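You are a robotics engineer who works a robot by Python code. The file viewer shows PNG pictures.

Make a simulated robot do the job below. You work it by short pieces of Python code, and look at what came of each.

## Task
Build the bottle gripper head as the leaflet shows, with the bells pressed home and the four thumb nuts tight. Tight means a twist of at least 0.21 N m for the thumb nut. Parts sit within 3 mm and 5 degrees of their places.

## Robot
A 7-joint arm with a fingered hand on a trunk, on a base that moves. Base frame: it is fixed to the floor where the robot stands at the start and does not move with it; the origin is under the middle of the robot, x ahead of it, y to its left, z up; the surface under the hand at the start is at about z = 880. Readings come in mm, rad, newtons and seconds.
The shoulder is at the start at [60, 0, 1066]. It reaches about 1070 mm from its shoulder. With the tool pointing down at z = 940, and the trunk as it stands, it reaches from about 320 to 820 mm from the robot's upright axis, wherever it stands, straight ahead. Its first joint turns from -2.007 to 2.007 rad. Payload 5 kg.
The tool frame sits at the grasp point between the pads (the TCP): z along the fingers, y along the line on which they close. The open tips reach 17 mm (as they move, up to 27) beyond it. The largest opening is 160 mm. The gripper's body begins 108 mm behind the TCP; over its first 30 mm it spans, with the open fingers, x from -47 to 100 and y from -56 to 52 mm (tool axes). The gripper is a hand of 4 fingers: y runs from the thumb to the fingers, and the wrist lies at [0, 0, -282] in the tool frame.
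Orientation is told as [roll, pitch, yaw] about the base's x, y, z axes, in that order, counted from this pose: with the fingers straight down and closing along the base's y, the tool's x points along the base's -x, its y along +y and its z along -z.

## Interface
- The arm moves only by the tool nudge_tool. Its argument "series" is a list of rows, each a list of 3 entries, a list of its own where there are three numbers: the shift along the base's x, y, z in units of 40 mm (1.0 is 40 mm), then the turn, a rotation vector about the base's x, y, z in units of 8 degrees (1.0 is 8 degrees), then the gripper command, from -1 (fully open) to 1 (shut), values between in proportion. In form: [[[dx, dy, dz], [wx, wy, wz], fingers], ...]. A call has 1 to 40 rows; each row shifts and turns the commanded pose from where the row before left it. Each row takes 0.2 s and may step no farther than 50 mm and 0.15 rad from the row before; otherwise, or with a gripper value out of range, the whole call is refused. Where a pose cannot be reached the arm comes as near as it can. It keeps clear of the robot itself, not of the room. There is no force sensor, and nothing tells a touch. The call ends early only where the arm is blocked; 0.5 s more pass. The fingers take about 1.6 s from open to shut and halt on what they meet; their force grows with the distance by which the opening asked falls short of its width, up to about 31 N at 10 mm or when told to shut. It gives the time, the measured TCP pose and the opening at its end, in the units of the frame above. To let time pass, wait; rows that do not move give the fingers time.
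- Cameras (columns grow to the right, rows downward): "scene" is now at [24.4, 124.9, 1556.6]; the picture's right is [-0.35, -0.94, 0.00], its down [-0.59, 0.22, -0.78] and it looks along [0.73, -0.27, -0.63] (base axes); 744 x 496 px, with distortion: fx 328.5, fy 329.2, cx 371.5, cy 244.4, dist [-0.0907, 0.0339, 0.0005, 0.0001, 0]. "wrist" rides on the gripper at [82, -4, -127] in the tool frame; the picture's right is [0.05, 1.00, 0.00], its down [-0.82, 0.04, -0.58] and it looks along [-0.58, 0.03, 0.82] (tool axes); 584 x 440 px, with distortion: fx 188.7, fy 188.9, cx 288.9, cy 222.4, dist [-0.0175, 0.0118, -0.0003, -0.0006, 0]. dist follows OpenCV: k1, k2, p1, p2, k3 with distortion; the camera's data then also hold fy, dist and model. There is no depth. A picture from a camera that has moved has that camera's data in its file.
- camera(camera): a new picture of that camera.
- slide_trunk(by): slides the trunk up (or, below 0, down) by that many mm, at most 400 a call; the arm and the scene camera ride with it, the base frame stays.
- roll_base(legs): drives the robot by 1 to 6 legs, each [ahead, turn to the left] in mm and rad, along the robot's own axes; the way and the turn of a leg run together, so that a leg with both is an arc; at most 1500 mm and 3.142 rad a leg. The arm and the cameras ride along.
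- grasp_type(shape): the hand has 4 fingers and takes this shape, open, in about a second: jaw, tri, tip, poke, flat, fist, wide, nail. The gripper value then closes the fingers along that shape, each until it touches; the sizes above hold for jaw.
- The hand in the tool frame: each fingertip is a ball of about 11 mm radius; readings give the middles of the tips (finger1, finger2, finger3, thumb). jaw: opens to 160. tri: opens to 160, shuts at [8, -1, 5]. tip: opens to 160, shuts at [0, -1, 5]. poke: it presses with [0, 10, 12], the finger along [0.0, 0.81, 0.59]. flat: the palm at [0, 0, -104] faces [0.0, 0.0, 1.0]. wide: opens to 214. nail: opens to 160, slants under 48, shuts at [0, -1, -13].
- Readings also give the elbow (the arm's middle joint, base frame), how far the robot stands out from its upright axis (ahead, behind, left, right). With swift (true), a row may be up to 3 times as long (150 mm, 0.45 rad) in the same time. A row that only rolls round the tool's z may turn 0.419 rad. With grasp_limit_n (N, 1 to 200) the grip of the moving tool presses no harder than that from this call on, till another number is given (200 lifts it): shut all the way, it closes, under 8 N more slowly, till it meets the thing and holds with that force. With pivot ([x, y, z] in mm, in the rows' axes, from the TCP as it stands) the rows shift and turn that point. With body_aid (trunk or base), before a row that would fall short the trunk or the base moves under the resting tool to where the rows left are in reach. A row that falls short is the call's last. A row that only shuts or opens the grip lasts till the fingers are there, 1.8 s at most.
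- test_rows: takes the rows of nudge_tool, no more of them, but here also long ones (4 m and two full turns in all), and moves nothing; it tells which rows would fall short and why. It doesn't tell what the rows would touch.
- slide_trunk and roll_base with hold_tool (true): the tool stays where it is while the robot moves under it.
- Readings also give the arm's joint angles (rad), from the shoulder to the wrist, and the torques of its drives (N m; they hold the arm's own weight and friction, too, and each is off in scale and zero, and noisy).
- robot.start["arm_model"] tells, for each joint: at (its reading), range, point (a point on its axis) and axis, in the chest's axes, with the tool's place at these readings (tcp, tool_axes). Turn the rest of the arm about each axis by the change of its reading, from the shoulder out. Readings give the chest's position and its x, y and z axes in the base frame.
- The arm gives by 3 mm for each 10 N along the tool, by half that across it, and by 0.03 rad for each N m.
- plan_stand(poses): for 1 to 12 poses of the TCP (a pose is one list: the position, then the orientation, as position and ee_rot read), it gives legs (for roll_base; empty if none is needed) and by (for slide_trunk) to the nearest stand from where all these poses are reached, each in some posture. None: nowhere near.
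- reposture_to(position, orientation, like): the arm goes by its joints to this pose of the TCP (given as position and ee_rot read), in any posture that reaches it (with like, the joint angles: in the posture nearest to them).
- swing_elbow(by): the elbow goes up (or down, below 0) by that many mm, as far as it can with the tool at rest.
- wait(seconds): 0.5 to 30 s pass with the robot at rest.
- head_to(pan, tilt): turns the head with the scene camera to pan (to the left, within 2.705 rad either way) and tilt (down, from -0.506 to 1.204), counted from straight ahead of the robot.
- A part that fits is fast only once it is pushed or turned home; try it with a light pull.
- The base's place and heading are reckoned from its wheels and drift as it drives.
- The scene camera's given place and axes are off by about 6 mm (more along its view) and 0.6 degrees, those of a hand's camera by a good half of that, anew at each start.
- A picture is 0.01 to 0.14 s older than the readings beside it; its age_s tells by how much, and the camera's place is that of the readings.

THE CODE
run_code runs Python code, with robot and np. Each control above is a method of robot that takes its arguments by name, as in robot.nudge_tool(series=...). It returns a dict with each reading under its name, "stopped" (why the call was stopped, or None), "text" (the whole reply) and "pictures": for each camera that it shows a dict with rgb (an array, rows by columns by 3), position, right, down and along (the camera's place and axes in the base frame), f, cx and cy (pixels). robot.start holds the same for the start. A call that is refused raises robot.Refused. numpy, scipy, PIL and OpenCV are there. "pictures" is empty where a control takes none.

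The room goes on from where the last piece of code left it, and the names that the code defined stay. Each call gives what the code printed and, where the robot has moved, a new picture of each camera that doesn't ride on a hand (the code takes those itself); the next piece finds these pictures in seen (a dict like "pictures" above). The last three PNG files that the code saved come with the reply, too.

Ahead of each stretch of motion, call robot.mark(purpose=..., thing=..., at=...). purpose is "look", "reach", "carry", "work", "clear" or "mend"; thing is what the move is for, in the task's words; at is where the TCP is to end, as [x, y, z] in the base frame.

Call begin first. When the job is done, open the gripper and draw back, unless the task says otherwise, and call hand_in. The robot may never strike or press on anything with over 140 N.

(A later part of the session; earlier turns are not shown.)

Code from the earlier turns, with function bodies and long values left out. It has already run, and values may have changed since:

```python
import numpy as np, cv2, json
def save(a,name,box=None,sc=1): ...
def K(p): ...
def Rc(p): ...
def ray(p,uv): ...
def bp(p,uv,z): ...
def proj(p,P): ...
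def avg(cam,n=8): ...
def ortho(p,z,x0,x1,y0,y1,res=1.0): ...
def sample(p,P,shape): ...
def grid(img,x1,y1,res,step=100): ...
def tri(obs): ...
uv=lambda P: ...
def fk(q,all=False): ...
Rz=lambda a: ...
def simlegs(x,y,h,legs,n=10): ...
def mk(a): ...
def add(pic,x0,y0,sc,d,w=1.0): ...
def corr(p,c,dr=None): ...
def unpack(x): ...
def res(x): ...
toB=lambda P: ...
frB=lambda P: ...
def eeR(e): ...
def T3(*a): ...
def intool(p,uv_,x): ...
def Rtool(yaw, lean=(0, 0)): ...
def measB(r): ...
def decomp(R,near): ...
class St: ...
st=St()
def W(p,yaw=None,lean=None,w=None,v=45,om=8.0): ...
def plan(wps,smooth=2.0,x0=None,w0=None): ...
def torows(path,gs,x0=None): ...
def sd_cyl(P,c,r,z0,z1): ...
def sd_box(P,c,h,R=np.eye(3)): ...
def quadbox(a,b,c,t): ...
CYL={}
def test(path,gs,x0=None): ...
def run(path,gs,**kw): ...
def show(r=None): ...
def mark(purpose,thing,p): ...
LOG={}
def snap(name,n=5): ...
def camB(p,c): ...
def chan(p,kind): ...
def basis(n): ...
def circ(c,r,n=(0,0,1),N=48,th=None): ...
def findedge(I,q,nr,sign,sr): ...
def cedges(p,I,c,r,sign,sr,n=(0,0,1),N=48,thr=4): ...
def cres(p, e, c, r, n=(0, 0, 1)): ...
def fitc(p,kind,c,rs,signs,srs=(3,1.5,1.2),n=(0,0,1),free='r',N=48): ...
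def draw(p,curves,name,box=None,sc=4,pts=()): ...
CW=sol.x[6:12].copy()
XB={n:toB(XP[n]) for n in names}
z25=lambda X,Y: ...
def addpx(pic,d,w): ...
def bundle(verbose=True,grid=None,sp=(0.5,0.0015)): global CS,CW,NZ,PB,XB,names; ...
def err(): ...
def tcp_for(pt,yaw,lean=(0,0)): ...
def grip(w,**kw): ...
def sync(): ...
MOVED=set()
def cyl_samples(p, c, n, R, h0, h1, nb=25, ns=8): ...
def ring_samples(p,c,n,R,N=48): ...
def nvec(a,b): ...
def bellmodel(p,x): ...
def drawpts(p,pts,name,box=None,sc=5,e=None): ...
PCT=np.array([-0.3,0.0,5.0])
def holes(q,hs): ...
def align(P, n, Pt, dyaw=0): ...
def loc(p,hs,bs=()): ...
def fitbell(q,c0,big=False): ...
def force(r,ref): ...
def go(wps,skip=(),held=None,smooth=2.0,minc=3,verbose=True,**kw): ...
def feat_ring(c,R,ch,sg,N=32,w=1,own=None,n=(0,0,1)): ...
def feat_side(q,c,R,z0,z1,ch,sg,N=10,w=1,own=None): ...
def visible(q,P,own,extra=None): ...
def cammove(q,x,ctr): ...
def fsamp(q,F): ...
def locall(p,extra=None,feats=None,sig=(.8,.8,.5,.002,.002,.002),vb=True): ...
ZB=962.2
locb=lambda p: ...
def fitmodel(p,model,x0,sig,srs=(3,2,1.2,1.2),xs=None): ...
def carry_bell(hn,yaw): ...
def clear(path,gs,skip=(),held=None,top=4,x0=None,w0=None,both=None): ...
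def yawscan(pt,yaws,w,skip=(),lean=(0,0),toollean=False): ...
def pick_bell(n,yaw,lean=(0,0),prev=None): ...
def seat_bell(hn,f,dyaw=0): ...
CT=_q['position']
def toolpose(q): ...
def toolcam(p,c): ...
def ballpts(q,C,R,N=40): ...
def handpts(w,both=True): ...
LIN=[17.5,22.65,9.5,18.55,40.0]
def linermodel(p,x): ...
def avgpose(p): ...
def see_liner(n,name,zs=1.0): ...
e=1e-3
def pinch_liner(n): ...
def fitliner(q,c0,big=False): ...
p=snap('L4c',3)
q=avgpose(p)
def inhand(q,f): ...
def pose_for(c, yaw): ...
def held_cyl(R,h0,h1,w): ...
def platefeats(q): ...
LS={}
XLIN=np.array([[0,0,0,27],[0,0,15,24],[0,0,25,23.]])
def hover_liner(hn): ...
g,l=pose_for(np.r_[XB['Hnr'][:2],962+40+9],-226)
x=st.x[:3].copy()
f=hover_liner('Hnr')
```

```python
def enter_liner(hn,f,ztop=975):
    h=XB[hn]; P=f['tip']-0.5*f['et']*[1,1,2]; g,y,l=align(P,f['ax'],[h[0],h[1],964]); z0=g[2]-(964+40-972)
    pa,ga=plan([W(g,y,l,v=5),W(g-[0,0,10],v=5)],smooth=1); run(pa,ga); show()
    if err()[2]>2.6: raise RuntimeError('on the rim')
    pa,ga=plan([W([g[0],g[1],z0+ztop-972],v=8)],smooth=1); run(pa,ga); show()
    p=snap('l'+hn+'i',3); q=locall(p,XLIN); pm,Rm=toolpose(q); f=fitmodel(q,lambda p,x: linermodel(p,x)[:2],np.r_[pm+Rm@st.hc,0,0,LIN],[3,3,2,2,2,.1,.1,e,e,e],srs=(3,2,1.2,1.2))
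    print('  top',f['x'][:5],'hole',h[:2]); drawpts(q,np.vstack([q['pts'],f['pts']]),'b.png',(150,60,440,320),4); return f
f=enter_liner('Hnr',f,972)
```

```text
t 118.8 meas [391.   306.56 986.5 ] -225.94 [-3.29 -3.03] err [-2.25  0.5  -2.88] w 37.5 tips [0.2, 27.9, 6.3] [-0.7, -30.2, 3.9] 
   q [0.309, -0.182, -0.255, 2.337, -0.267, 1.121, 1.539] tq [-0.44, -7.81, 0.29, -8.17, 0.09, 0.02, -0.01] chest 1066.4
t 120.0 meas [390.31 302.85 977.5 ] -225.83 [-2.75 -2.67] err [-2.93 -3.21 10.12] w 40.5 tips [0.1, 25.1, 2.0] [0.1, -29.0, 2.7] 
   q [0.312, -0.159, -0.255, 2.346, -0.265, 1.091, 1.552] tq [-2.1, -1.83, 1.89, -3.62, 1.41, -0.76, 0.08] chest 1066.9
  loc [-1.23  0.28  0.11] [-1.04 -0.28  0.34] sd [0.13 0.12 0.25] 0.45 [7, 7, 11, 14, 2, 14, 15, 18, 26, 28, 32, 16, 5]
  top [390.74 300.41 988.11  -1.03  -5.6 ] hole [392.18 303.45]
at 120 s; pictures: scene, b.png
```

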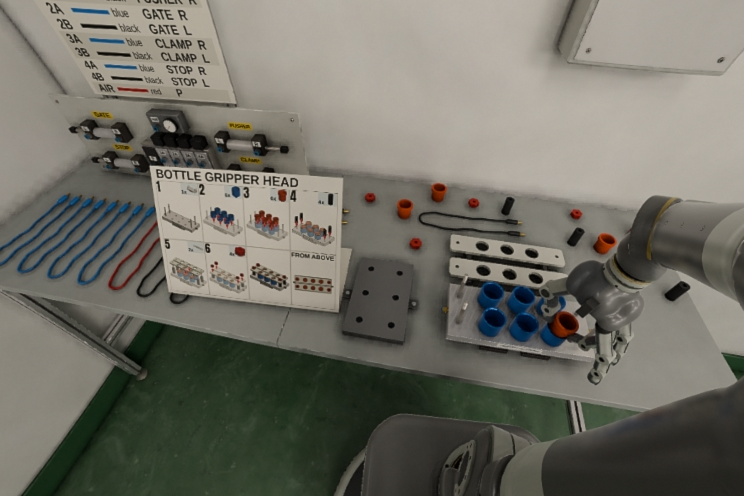

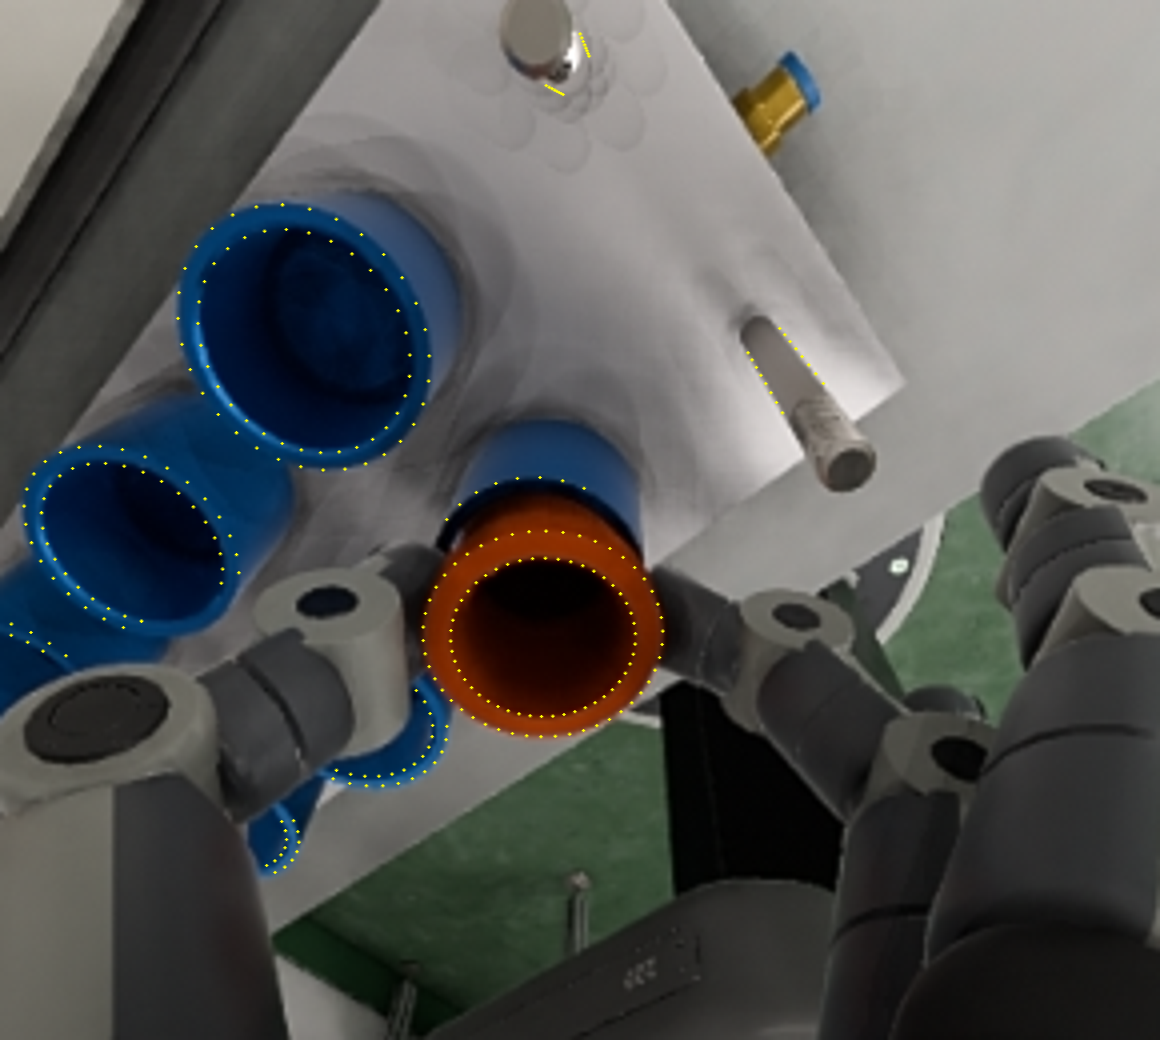

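```python
mark("mend","liner",st.x[:3]+[1,0,13])
pa,ga=plan([W(st.x[:3]+[1,0,14],v=6)],smooth=1); run(pa,ga); show()
def look_liner(name,c0,sig=(3,3,3,4,4)):
    p=snap(name,3); q=locall(p,XLIN); pm,Rm=toolpose(q); f=fitmodel(q,lambda p,x: linermodel(p,x)[:2],np.r_[c0,0,0,LIN],list(sig)+[.05,.05,e,e,e],srs=(4,3,2,1.2,1.2))
    f['c']=f['x'][:3]; f['ax']=nvec(*f['x'][3:5]); print('  top',f['x'][:5],f['sd'][:5],'tcp',pm); drawpts(q,np.vstack([q['pts'],f['pts']]),'b.png',(200,130,380,290),7); return q,f
q,f=look_liner('lHnrj',[391.5,303,989])
```

```text
t 121.2 meas [390.89 304.22 980.6 ] -226.07 [-2.98 -3.19] err [-3.36 -1.84 -0.78] w 36.8 tips [0.4, 25.5, 4.7] [-0.3, -27.3, 2.7] 
   q [0.312, -0.164, -0.258, 2.337, -0.262, 1.112, 1.534] tq [-1.45, -8.27, 1.03, -8.74, 1.15, -0.33, -0.13] chest 1065.1
  loc [-0.87  0.4   0.62] [-0.67 -0.74  0.06] sd [0.12 0.13 0.26] 0.41 [8, 7, 9, 9, 2, 13, 15, 20, 27, 29, 32, 16, 9]
  top [391.25 298.49 990.11  -2.41  -9.56] [0.16 0.19 0.37 0.48 0.48] tcp [390.51 304.1  980.28]
at 121 s; pictures: scene, b.png
```

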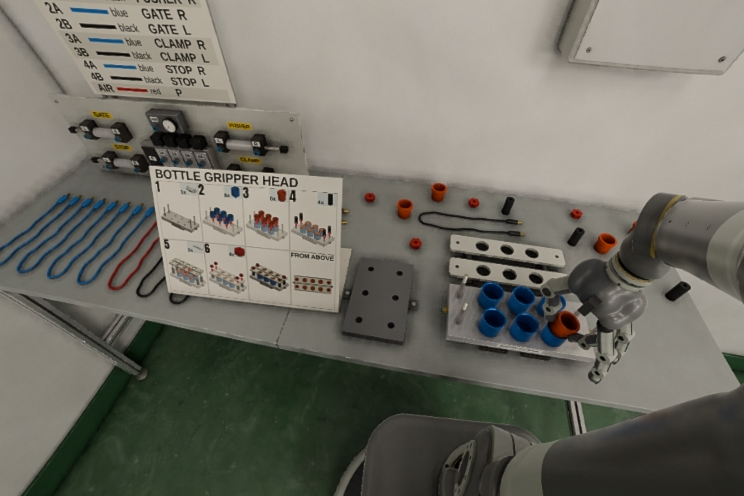

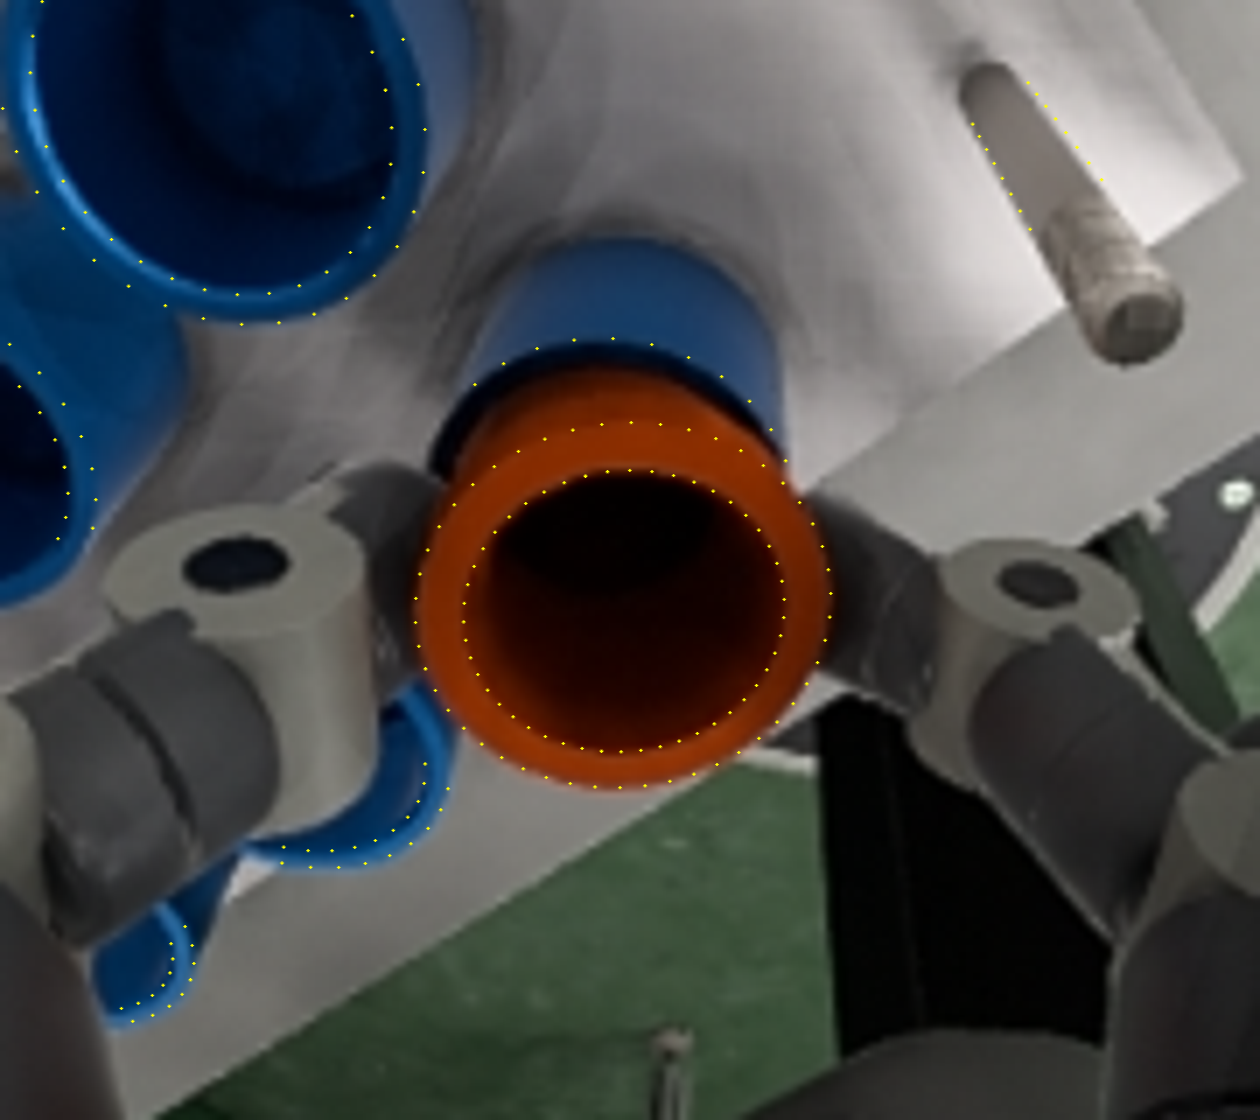

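```python
grip(58); show()
q,f=look_liner('lHnrk',[392,301,984],sig=(4,4,10,6,6))
```

```text
t 122.7 meas [392.43 306.06 980.5 ] -225.78 [-3.12 -3.28] err [-1.81 -0.   -0.88] w 58.5 tips [0.4, 38.4, 5.4] [0.5, -41.9, 3.7] 
   q [0.312, -0.164, -0.26, 2.339, -0.255, 1.105, 1.531] tq [-0.33, -8.62, 0.19, -7.8, -0.01, 0.05, -0.05] chest 1065.3
  loc [-0.36  0.12  0.41] [-0.8  -0.68  0.2 ] sd [0.12 0.14 0.25] 0.44 [12, 11, 10, 11, 1, 11, 14, 16, 23, 28, 32, 16, 10]
  top [394.63 298.69 984.12   6.54   7.53] [0.25 0.39 0.71 0.84 0.71] tcp [391.97 304.67 980.48]
at 123 s; pictures: scene, b.png
```

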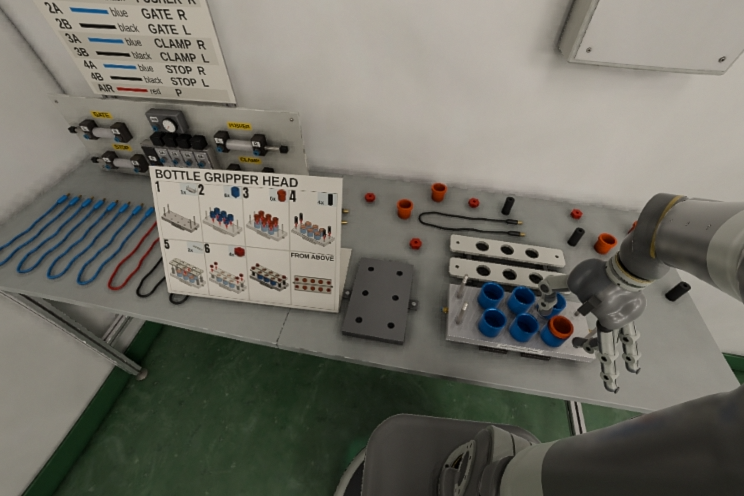

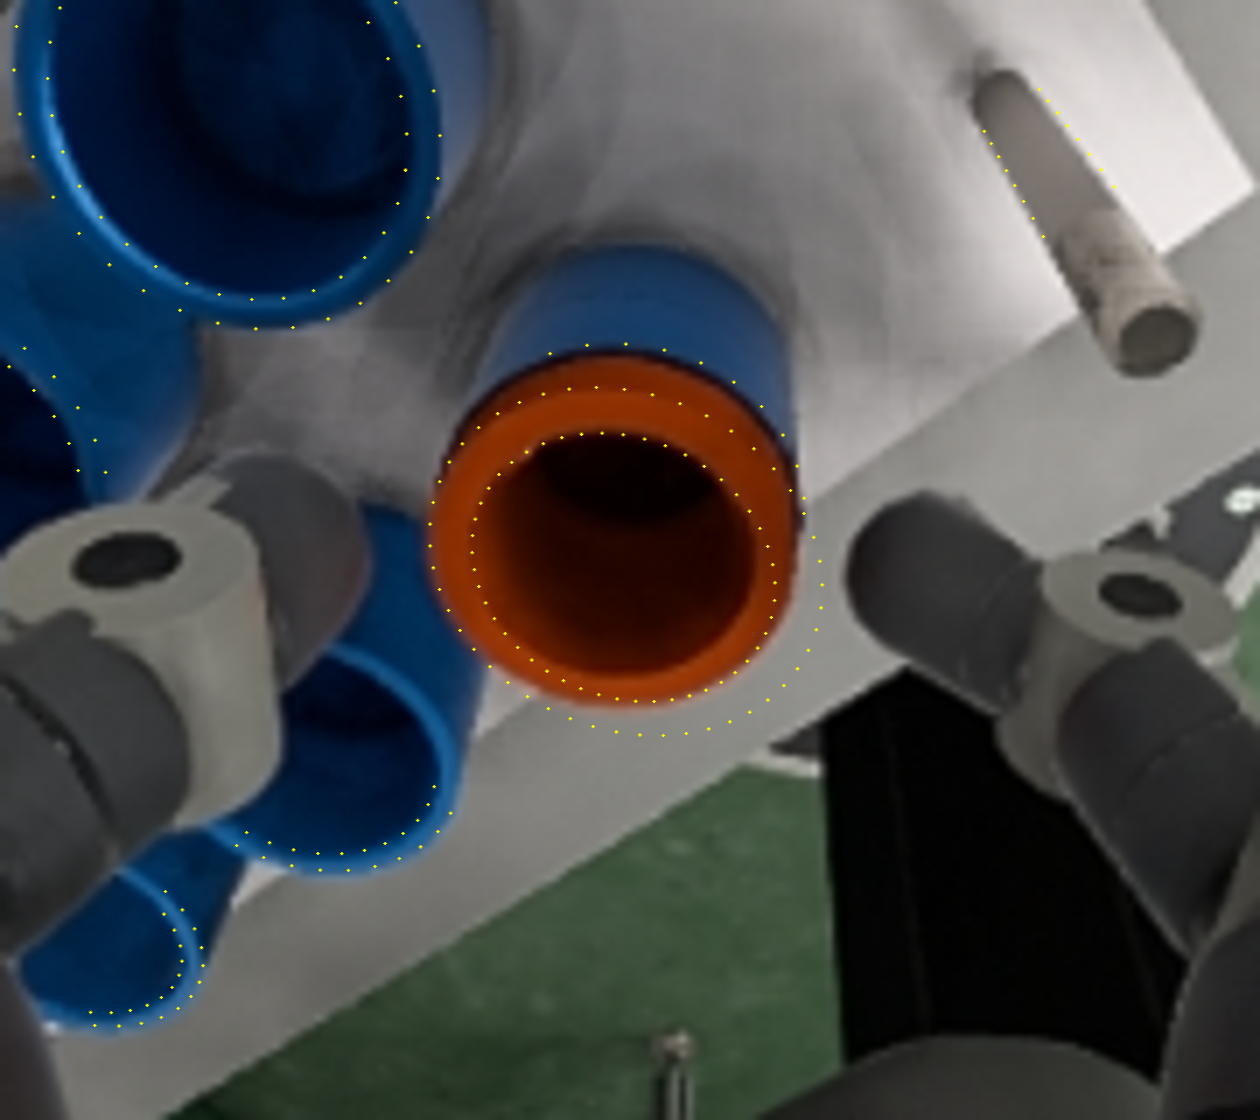

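```python
q,f=look_liner('lHnrk',[392.2,303.4,972],sig=(2,2,4,2,2))
```

```text
loc [-0.34  0.17  0.36] [-0.81 -0.64  0.14] sd [0.12 0.14 0.25] 0.4 [12, 11, 10, 11, 1, 11, 14, 16, 23, 28, 32, 16, 9]
  top [391.7  304.52 971.09  -0.44   0.03] [0.18 0.24 0.48 0.49 0.5 ] tcp [391.99 304.72 980.43]
at 123 s; pictures: b.png
```

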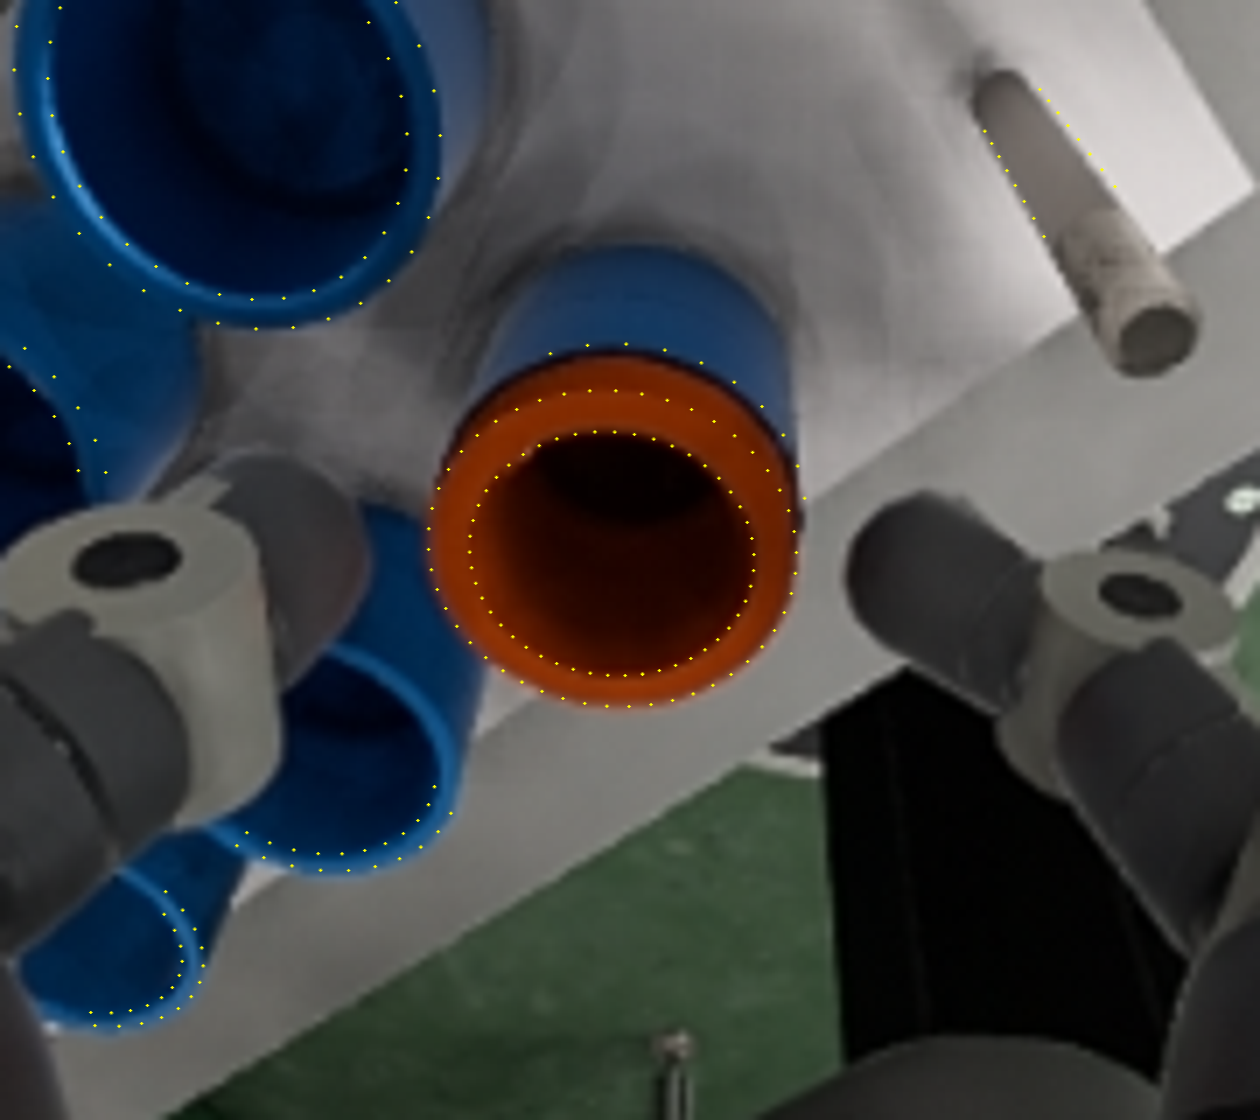

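```python
def seated_liner(hn,f):
    LS[hn]=np.r_[(f['c'][:2]+XB[hn][:2])/2,971.2]; CYL['l'+hn]=[XB[hn][:2].copy(),22.9,961,971.3]
seated_liner('Hnr',f)
DP=3.5
def pinch_liner(n):
    g=tcp_for(XB[n]-[0,0,DP],st.x[3],st.x[4:])-np.r_[0.3*err()[:2],0]
    go([W(g+[0,0,8],v=16),W(g,v=6)],skip=(n,),smooth=1); show()
    f=see_liner(n,n+'o',.7); pm,Rm=measB(st.r); d=XB[n]-[0,0,DP]-(toolpose(avgpose(LOG[n+'o']))[0]+Rm@PCT); print('  off',d)
    if np.hypot(*d[:2])>2.5 or abs(d[2])>2: go([W(st.x[:3]+d*.8,v=5)],smooth=0,skip=(n,),verbose=False); show()
    grip(0,grasp_limit_n=10); show(); MOVED.add(n); del CYL[n]
    p=snap(n+'c',3); q=avgpose(p); f=fitliner(q,XB[n]+[0,0,2],True); drawpts(q,f['pts'],'b.png',(190,120,400,300),5); inhand(q,f)
x=st.x[:3].copy(); g=tcp_for(XB['L5']-[0,0,DP],-226); mark("reach","liner",g)
go([W(x+[0,0,20],v=22),W([x[0]+12,x[1],1046],v=38),W([520,200,1046],-226,(0,0),64),W([g[0]-8,g[1]+4,990]),W(g+[0,0,32],v=25)],skip=('iHnr','lHnr'))
show(); f=see_liner('L5','L5p',1.5)
pinch_liner('L5')
```

```text
rows 14 [('iHnm', (16.7, 0, [0.0, -42.0, 4.0])), ('iHfm', (17.3, 0, [0.0, -42.0, 4.0])), ('iHfr', (17.4, 0, [0.0, -42.0, 4.0]))]
t 125.9 meas [707.98  89.98 947.8 ] -225.95 [-0.08 -0.16] err [-0.73 -2.3  -2.7 ] w 63.8 tips [-0.1, 43.3, 6.3] [0.1, -44.8, 3.8] 
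   q [0.466, 0.867, -0.267, 0.969, -0.258, 1.585, 1.265] tq [-0.11, -29.59, -3.6, -8.85, -0.13, 0.02, 0.03] chest 1065.3
  liner [705.36  95.1  916.36] was [708.5  92.5 917. ] [17.45 22.64  9.5  18.6  39.56] 0.12 [45, 48, 35]
rows 4 [('bench', (23.6, 3, [0.0, -44.0, 4.0])), ('S3', (23.9, 3, [0.0, -50.0, -14.0])), ('S4', (50.2, 3, [30.0, 124.0, -14.0]))]
t 127.0 meas [705.83  95.48 914.8 ] -225.95 [-0.16 -0.08] err [ 0.04 -0.09 -3.06] w 63.8 tips [-0.1, 43.3, 6.3] [0.1, -44.8, 3.8] 
   q [0.457, 0.871, -0.262, 1.049, -0.215, 1.478, 1.302] tq [-0.53, -29.77, -3.91, -8.39, -0.15, -0.01, 0.03] chest 1065.3
  liner [705.51  93.78 916.58] was [705.36  95.1  916.36] [17.5  22.58  9.5  18.69 39.8 ] 0.1 [48, 43, 35]
  off [ 0.78 -1.25  3.72]
t 127.6 meas [705.33  93.9  919.5 ] -225.95 [-0.16 -0.08] err [-1.08 -0.67 -1.34] w 63.8 tips [-0.1, 43.3, 6.3] [0.1, -44.8, 3.8] 
   q [0.457, 0.871, -0.264, 1.038, -0.22, 1.489, 1.299] tq [0.24, -28.78, -4.0, -8.52, -0.34, 0.1, -0.06] chest 1065.3
t 129.3 meas [705.54  93.98 919.2 ] -225.95 [-0.16 -0.08] err [-0.88 -0.59 -1.64] w 39.9 tips [-0.2, 31.9, 5.7] [0.0, -30.9, 4.0] 
   q [0.457, 0.871, -0.264, 1.037, -0.22, 1.489, 1.299] tq [-0.24, -29.16, -3.62, -8.76, -0.24, 0.01, -0.02] chest 1065.3
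  liner [703.88  92.66 918.54  -0.86  -1.26] bottom [704.48  93.53 878.56] 0.18 [48, 41, 35]
  in hand [-0.16  2.16  0.49] [ 0.    0.02 -1.  ]
at 129 s; pictures: scene, a.png, b.png
```

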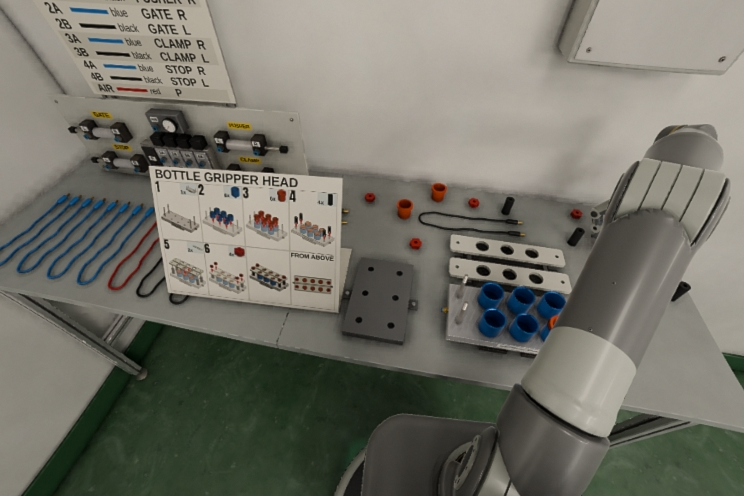

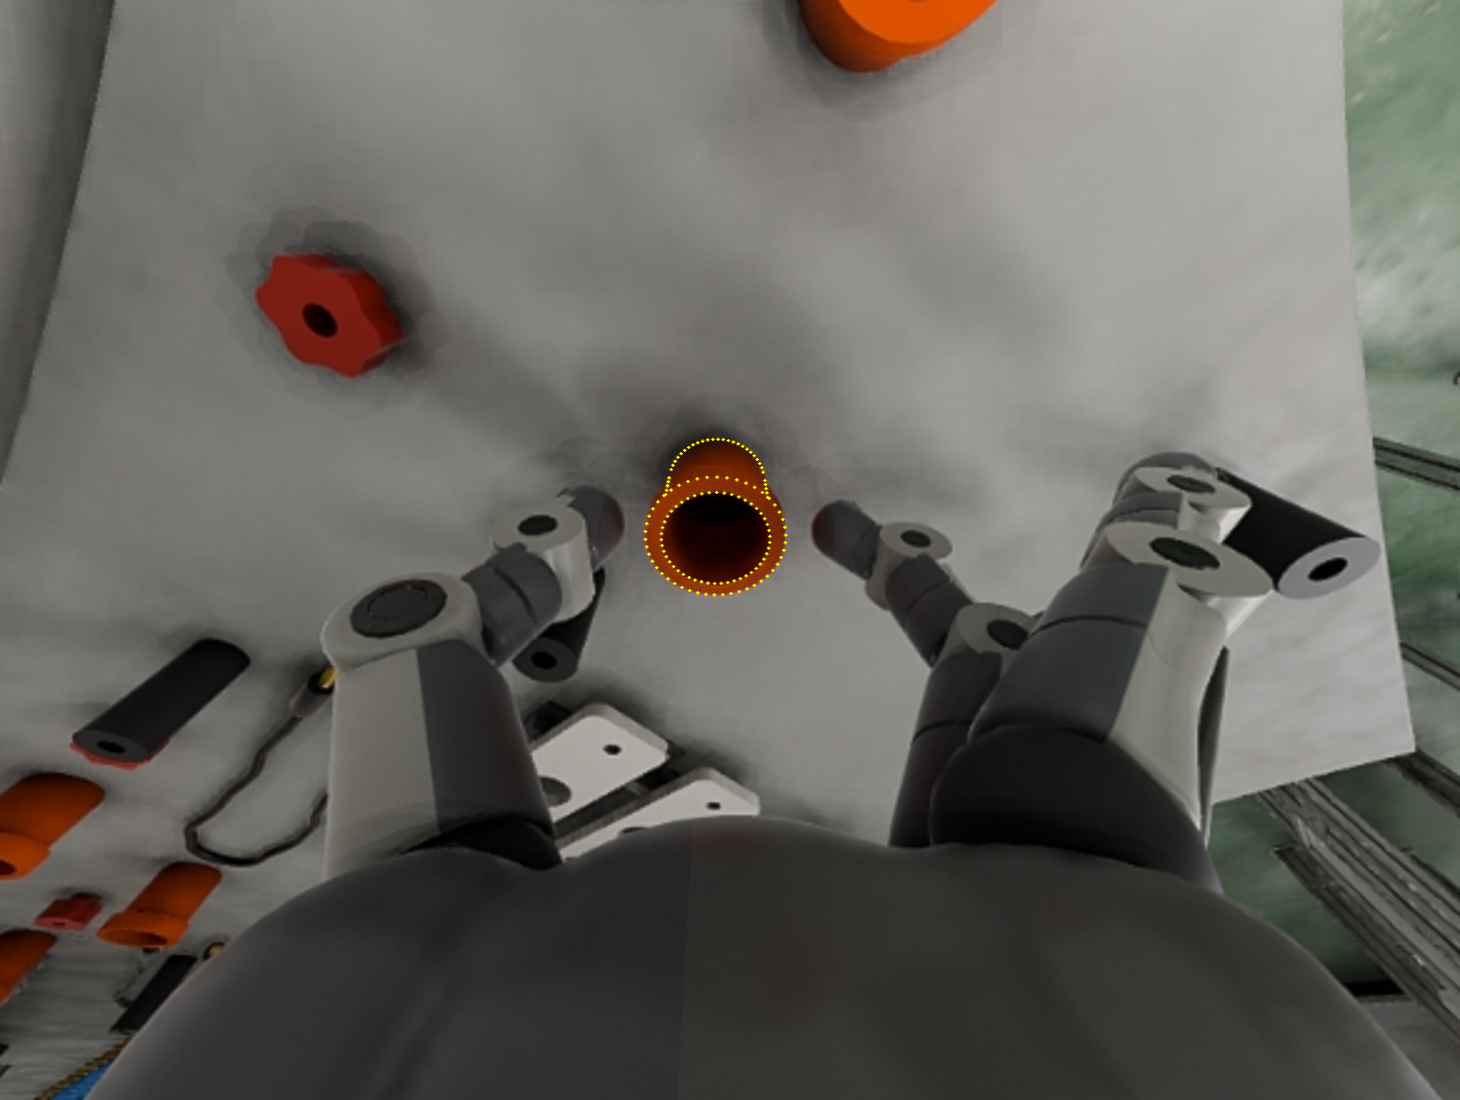

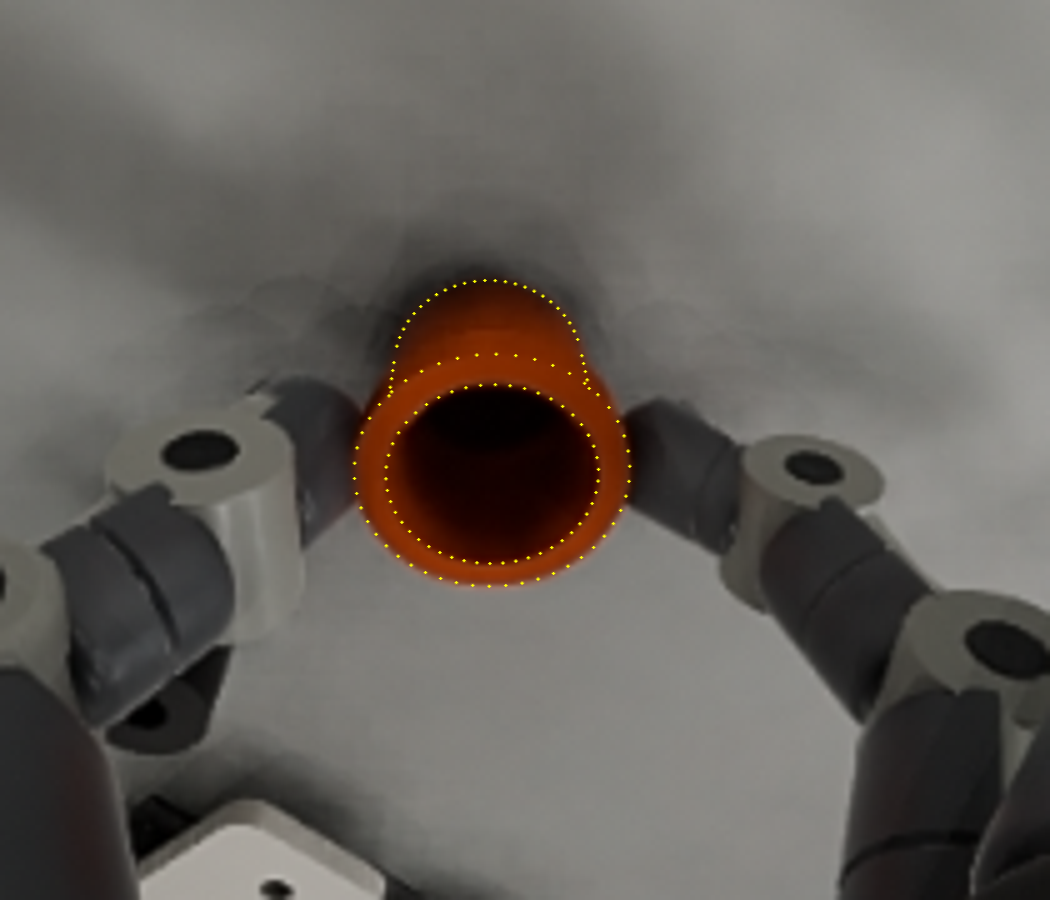

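```python
def carry_liner(hn,yaw,via,lift=(0,0,30)):
    g,l=pose_for(np.r_[XB[hn][:2],962+40+10],yaw); x=st.x[:3].copy(); print(g,l)
    mark("carry","liner",g-[0,0,40])
    go([W(x+lift,v=20)]+via+[W([g[0]+4,g[1],1040],yaw,l,v=38),W(g+[0,0,12],v=18),W(g,v=8)],held=held_cyl(19,0,40,45),skip=('bench',))
    show(); return hover_liner(hn)
f=carry_liner('Hnm',-226,[W([670,130,1000],v=40),W([520,280,1062])])
```

```text
[ 395.    368.78 1012.44] [0.78 1.11]
rows 17 [('iHnm', (10.5, 16, [-12.0, 1.0, 33.0])), ('lHnr', (23.1, 16, [8.0, 10.0, 34.0])), ('iHnr', (26.4, 16, [8.0, 10.0, 34.0]))]
t 133.0 meas [ 394.4   368.42 1009.7 ] -225.95 [0.71 1.16] err [-0.59 -0.35 -2.74] w 39.9 tips [-0.2, 31.9, 5.7] [0.0, -30.9, 4.0] 
   q [0.094, -0.246, -0.195, 2.327, -0.426, 1.253, 1.836] tq [-0.16, -7.48, 0.26, -8.16, -0.25, 0.07, -0.02] chest 1065.3
  loc [-0.89  1.09 -0.06] [-0.79  0.61  1.59] sd [0.12 0.12 0.21] 0.28 [9, 1, 32, 29, 25, 32, 32, 32, 32, 32, 16, 12, 6]
  liner [ 392.28  367.05 1010.07    0.02    0.58] bottom [392.26 366.65 970.08] 0.1 [47, 39, 35]
  in hand [ 0.21  1.99 -0.35] [-0.    0.02 -1.  ]
  target [393.32 367.39] et [-1.44 -0.2  -2.76]
at 133 s; pictures: scene, a.png
```

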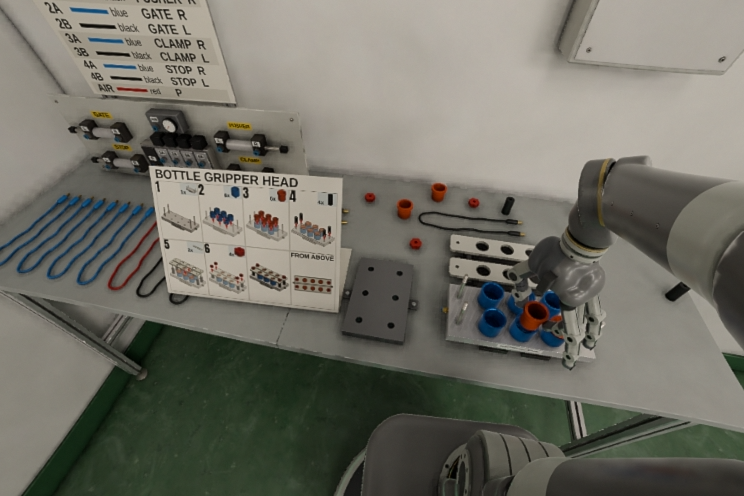

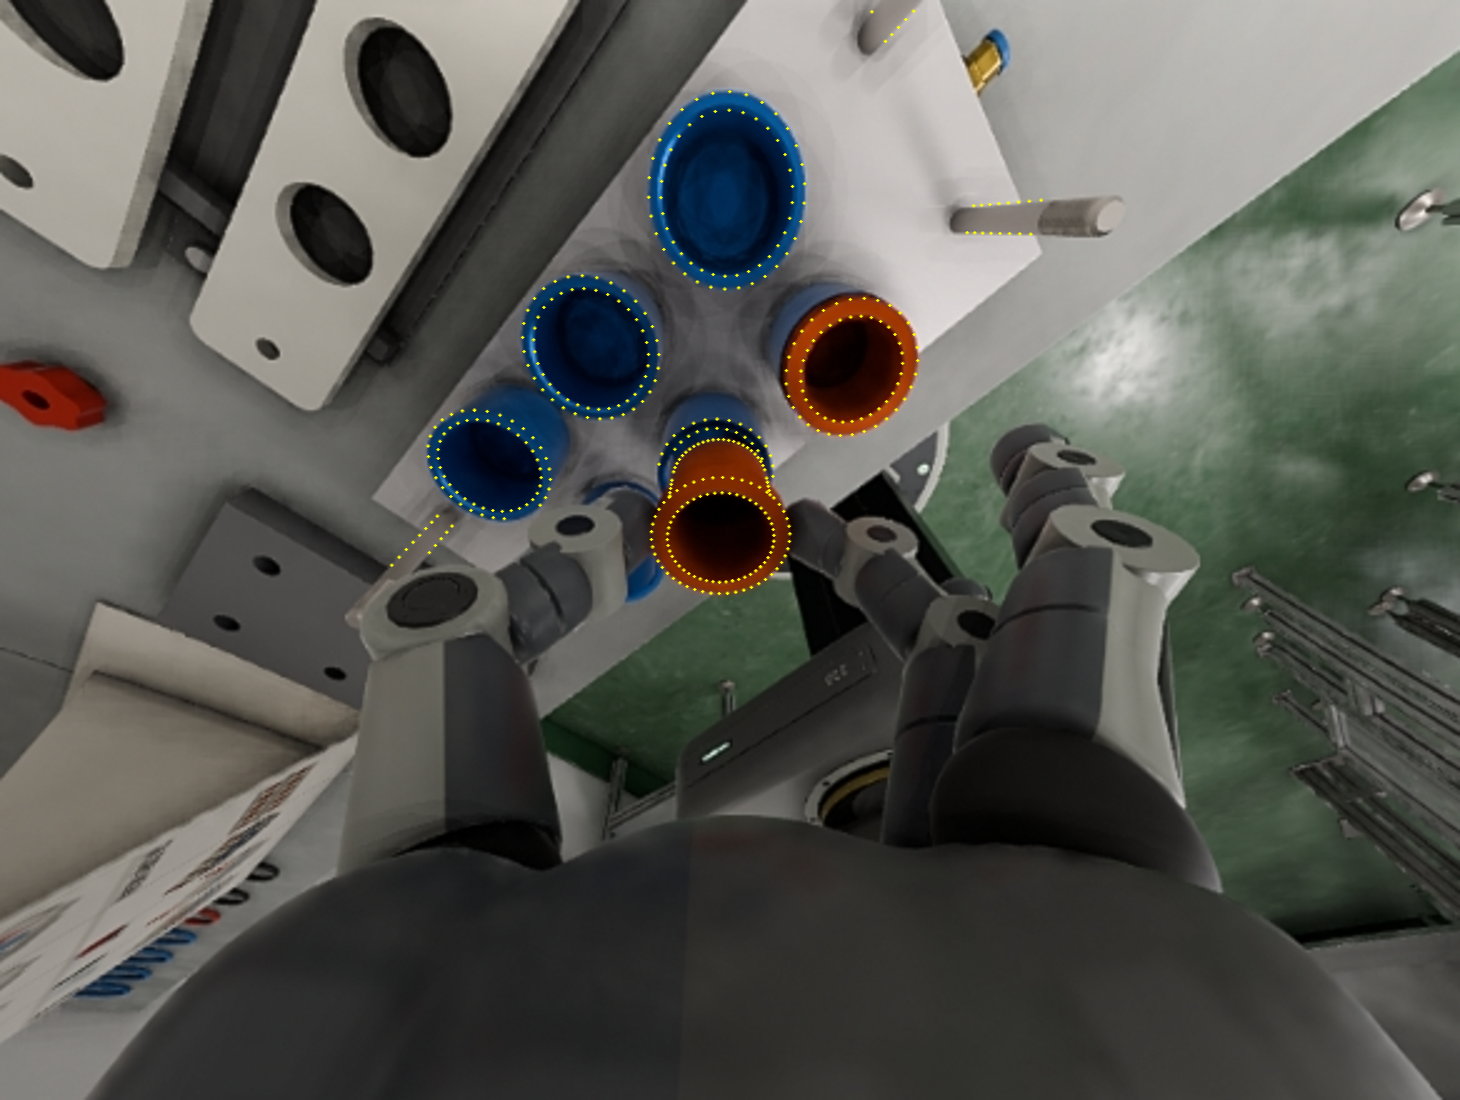

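```python
def enter_liner(hn,f):
    h=XB[hn]; P=f['tip']-0.3*f['et']*[1,1,0]; g,y,l=align(P,f['ax'],[h[0],h[1],964.5]); e0=err()[2]
    pa,ga=plan([W(g,y,l,v=5),W(g-[0,0,10],v=5)],smooth=1); run(pa,ga); show()
    q,f=look_liner('l'+hn+'i',np.r_[h[:2],994.5],sig=(3,3,3,2,2))
    if f['c'][2]>998.5: raise RuntimeError('on the rim')
    for zt in(983,973):
        d=np.r_[(h[:2]-f['c'][:2])*0.8,zt-f['c'][2]]
        pa,ga=plan([W(st.x[:3]+d*[1,1,.3],v=4),W(st.x[:3]+d,v=6)],smooth=0.5); run(pa,ga); show()
        q,f=look_liner('l'+hn+'j',np.r_[h[:2],zt+1],sig=(3,3,3,2,2))
        if f['c'][2]>zt+3: print('  resists'); break
    mark("clear","liner",st.x[:3]+[0,0,60]); grip(58)
    q,f=look_liner('l'+hn+'k',np.r_[h[:2],971.5],sig=(2,2,3,2,2)); seated_liner(hn,f); return f
f=enter_liner('Hnm',f)
```

```text
t 134.3 meas [393.65 366.13 996.1 ] -226.0 [0.82 0.63] err [-1.96 -2.9  -0.78] w 39.9 tips [0.2, 30.6, 5.0] [0.0, -32.1, 4.7] 
   q [0.098, -0.223, -0.206, 2.344, -0.4, 1.208, 1.833] tq [0.77, -7.56, -0.79, -7.93, -0.78, -0.01, -0.04] chest 1065.3
  loc [-0.81  0.51 -0.44] [-1.11  0.47  1.96] sd [0.1  0.1  0.19] 0.29 [7, 7, 6, 32, 28, 19, 27, 29, 32, 32, 32, 16, 9]
  top [392.59 366.5  996.05   0.75  -1.57] [0.22 0.2  0.44 0.49 0.5 ] tcp [393.82 367.72 996.08]
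t 135.3 meas [393.17 369.15 982.5 ] -226.0 [0.9  0.71] err [-3.03 -0.59 -1.33] w 39.9 tips [0.2, 30.6, 5.0] [0.0, -32.1, 4.7] 
   q [0.096, -0.204, -0.202, 2.368, -0.382, 1.155, 1.855] tq [-0.49, -7.1, 0.6, -8.1, -0.1, 0.02, 0.01] chest 1065.3
  loc [-0.23  1.74  0.06] [-1.1   0.07  3.38] sd [0.09 0.08 0.17] 0.28 [10, 11, 4, 32, 30, 16, 23, 29, 32, 32, 32, 16, 6]
  top [392.4  368.62 981.38   0.05  -0.23] [0.22 0.2  0.46 0.46 0.47] tcp [393.74 369.84 981.48]
t 136.2 meas [395.67 368.62 974.7 ] -226.12 [0.82 0.55] err [-1.27 -0.13 -0.75] w 39.4 tips [0.2, 30.6, 5.0] [0.8, -31.3, 3.8] 
   q [0.099, -0.19, -0.206, 2.379, -0.37, 1.126, 1.859] tq [-0.31, -8.08, 0.04, -7.57, -0.41, 0.22, 0.02] chest 1065.3
  loc [ 0.53  1.28 -0.17] [-1.21 -0.07  1.59] sd [0.08 0.07 0.16] 0.3 [13, 16, 32, 31, 11, 18, 29, 32, 32, 32, 16]
  top [392.88 367.49 973.49  -0.    -0.41] [0.24 0.2  0.47 0.45 0.48] tcp [394.24 368.62 973.57]
  loc [ 0.47  1.33 -0.18] [-1.27 -0.05  1.54] sd [0.08 0.07 0.15] 0.27 [16, 19, 32, 30, 10, 17, 29, 32, 32, 32, 16]
  top [392.09 368.04 971.16  -0.56  -0.43] [0.22 0.2  0.46 0.45 0.45] tcp [393.97 368.7  973.35]
at 138 s; pictures: scene, b.png
```

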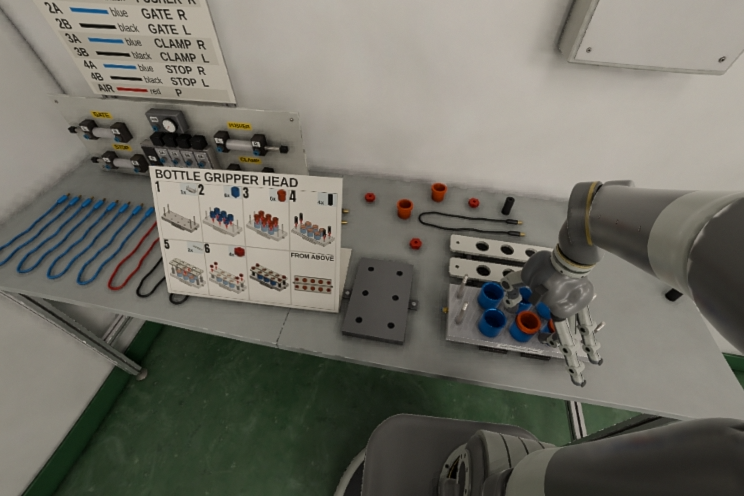

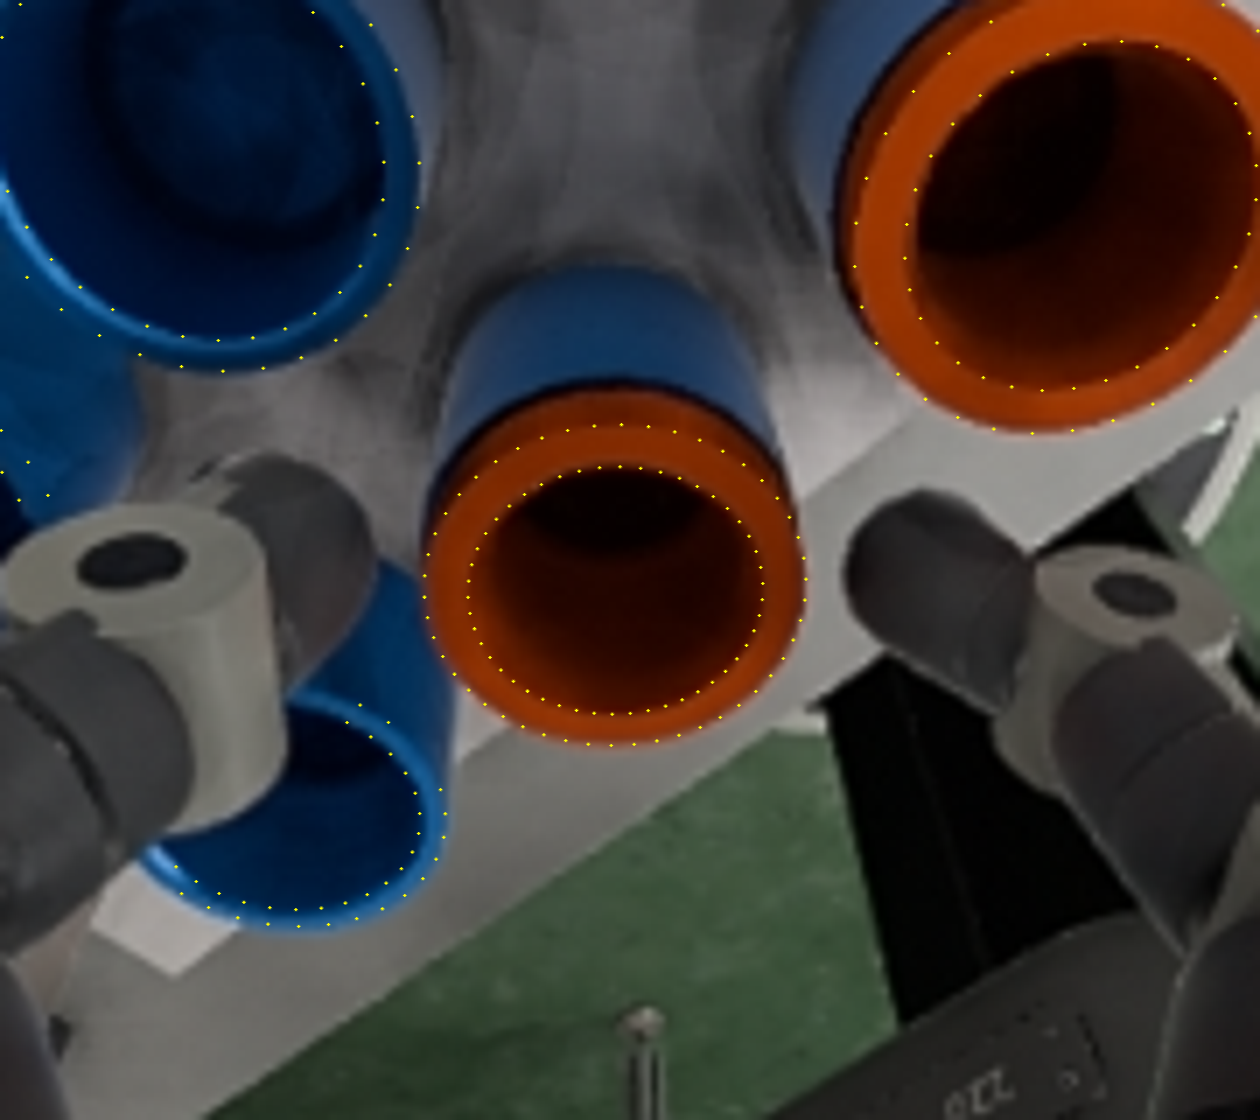

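```python
def pinch_liner(n):
    g=tcp_for(XB[n]-[0,0,DP],st.x[3],st.x[4:])-err()*[.3,.3,.7]
    go([W(g+[0,0,8],v=16),W(g,v=6)],skip=(n,),smooth=1); show()
    f=see_liner(n,n+'o',.7); pm,Rm=measB(st.r); d=XB[n]-[0,0,DP]-(toolpose(avgpose(LOG[n+'o']))[0]+Rm@PCT); print('  off',d)
    if np.hypot(*d[:2])>2.8 or abs(d[2])>2.2: go([W(st.x[:3]+d*.7,v=5)],smooth=0,skip=(n,),verbose=False); show()
    grip(0,grasp_limit_n=10); show(); MOVED.add(n); del CYL[n]
    p=snap(n+'c',3); q=avgpose(p); f=fitliner(q,XB[n]+[0,0,2],True); drawpts(q,f['pts'],'b.png',(190,120,400,300),5); inhand(q,f)
PCT=np.array([0,0.8,5.0])
x=st.x[:3].copy(); g=tcp_for(XB['L2']-[0,0,DP],-212); mark("reach","liner",g)
go([W(x+[0,0,24],v=22),W([x[0]+15,x[1],1042],v=38),W([580,520,1042],-218,(0,0),64),W([g[0]-8,g[1]-6,990],-212),W(g+[0,0,32],v=25)],skip=('iHnm','lHnm'))
show(); f=see_liner('L2','L2p',1.5); save(LOG['L2p']['rgb'],'c.png',(0,60,260,400),4)
pinch_liner('L2')
```

```text
rows 16 [('iHfm', (9.9, 0, [0.0, -42.0, 4.0])), ('lHnr', (10.5, 0, [0.0, 44.0, -0.0])), ('iHfl', (11.5, 0, [0.0, -42.0, 4.0]))]
t 141.4 meas [746.78 641.74 945.9 ] -212.08 [ 0.18 -0.04] err [-0.64 -2.43 -4.6 ] w 63.8 tips [0.1, 41.7, 5.6] [0.4, -45.1, 3.2] 
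   q [-0.209, 0.744, 0.031, 1.171, -0.44, 1.457, 2.004] tq [-0.27, -27.69, -0.32, -8.38, -0.16, 0.07, -0.02] chest 1065.3
  liner [743.31 642.   916.52] was [747.  643.5 917. ] [17.49 22.58  9.5  18.66 39.66] 0.12 [48, 41, 35]
rows 4 [('bench', (26.9, 3, [0.0, -44.0, 4.0])), ('N2', (43.4, 3, [-30.0, 124.0, -14.0])), ('N1', (46.9, 3, [0.0, -44.0, 4.0]))]
t 142.6 meas [742.41 642.9  918.9 ] -212.08 [ 0.13 -0.01] err [-1.51 -0.51 -2.34] w 63.8 tips [0.1, 41.7, 5.6] [0.4, -45.1, 3.2] 
   q [-0.194, 0.756, 0.063, 1.223, -0.435, 1.377, 2.051] tq [-0.45, -27.52, 0.27, -8.73, -0.2, 0.11, -0.07] chest 1065.3
  liner [743.14 642.   916.94] was [743.31 642.   916.52] [17.52 22.59  9.5  18.69 39.94] 0.1 [48, 38, 35]
  off [ 0.28 -0.62 -0.13]
t 144.5 meas [742.41 642.9  918.8 ] -212.08 [ 0.13 -0.01] err [-1.51 -0.51 -2.44] w 40.4 tips [0.7, 29.9, 5.7] [-0.1, -32.6, 3.9] 
   q [-0.194, 0.756, 0.063, 1.223, -0.435, 1.375, 2.051] tq [-0.14, -27.74, 0.29, -8.88, -0.22, 0.11, -0.02] chest 1065.3
  liner [743.26 642.1  917.61  -0.07  -0.27] bottom [743.31 642.29 877.62] 0.11 [45, 38, 35]
  in hand [0.65 1.   0.87] [ 0.  0. -1.]
at 145 s; pictures: scene, c.png, a.png, b.png
```

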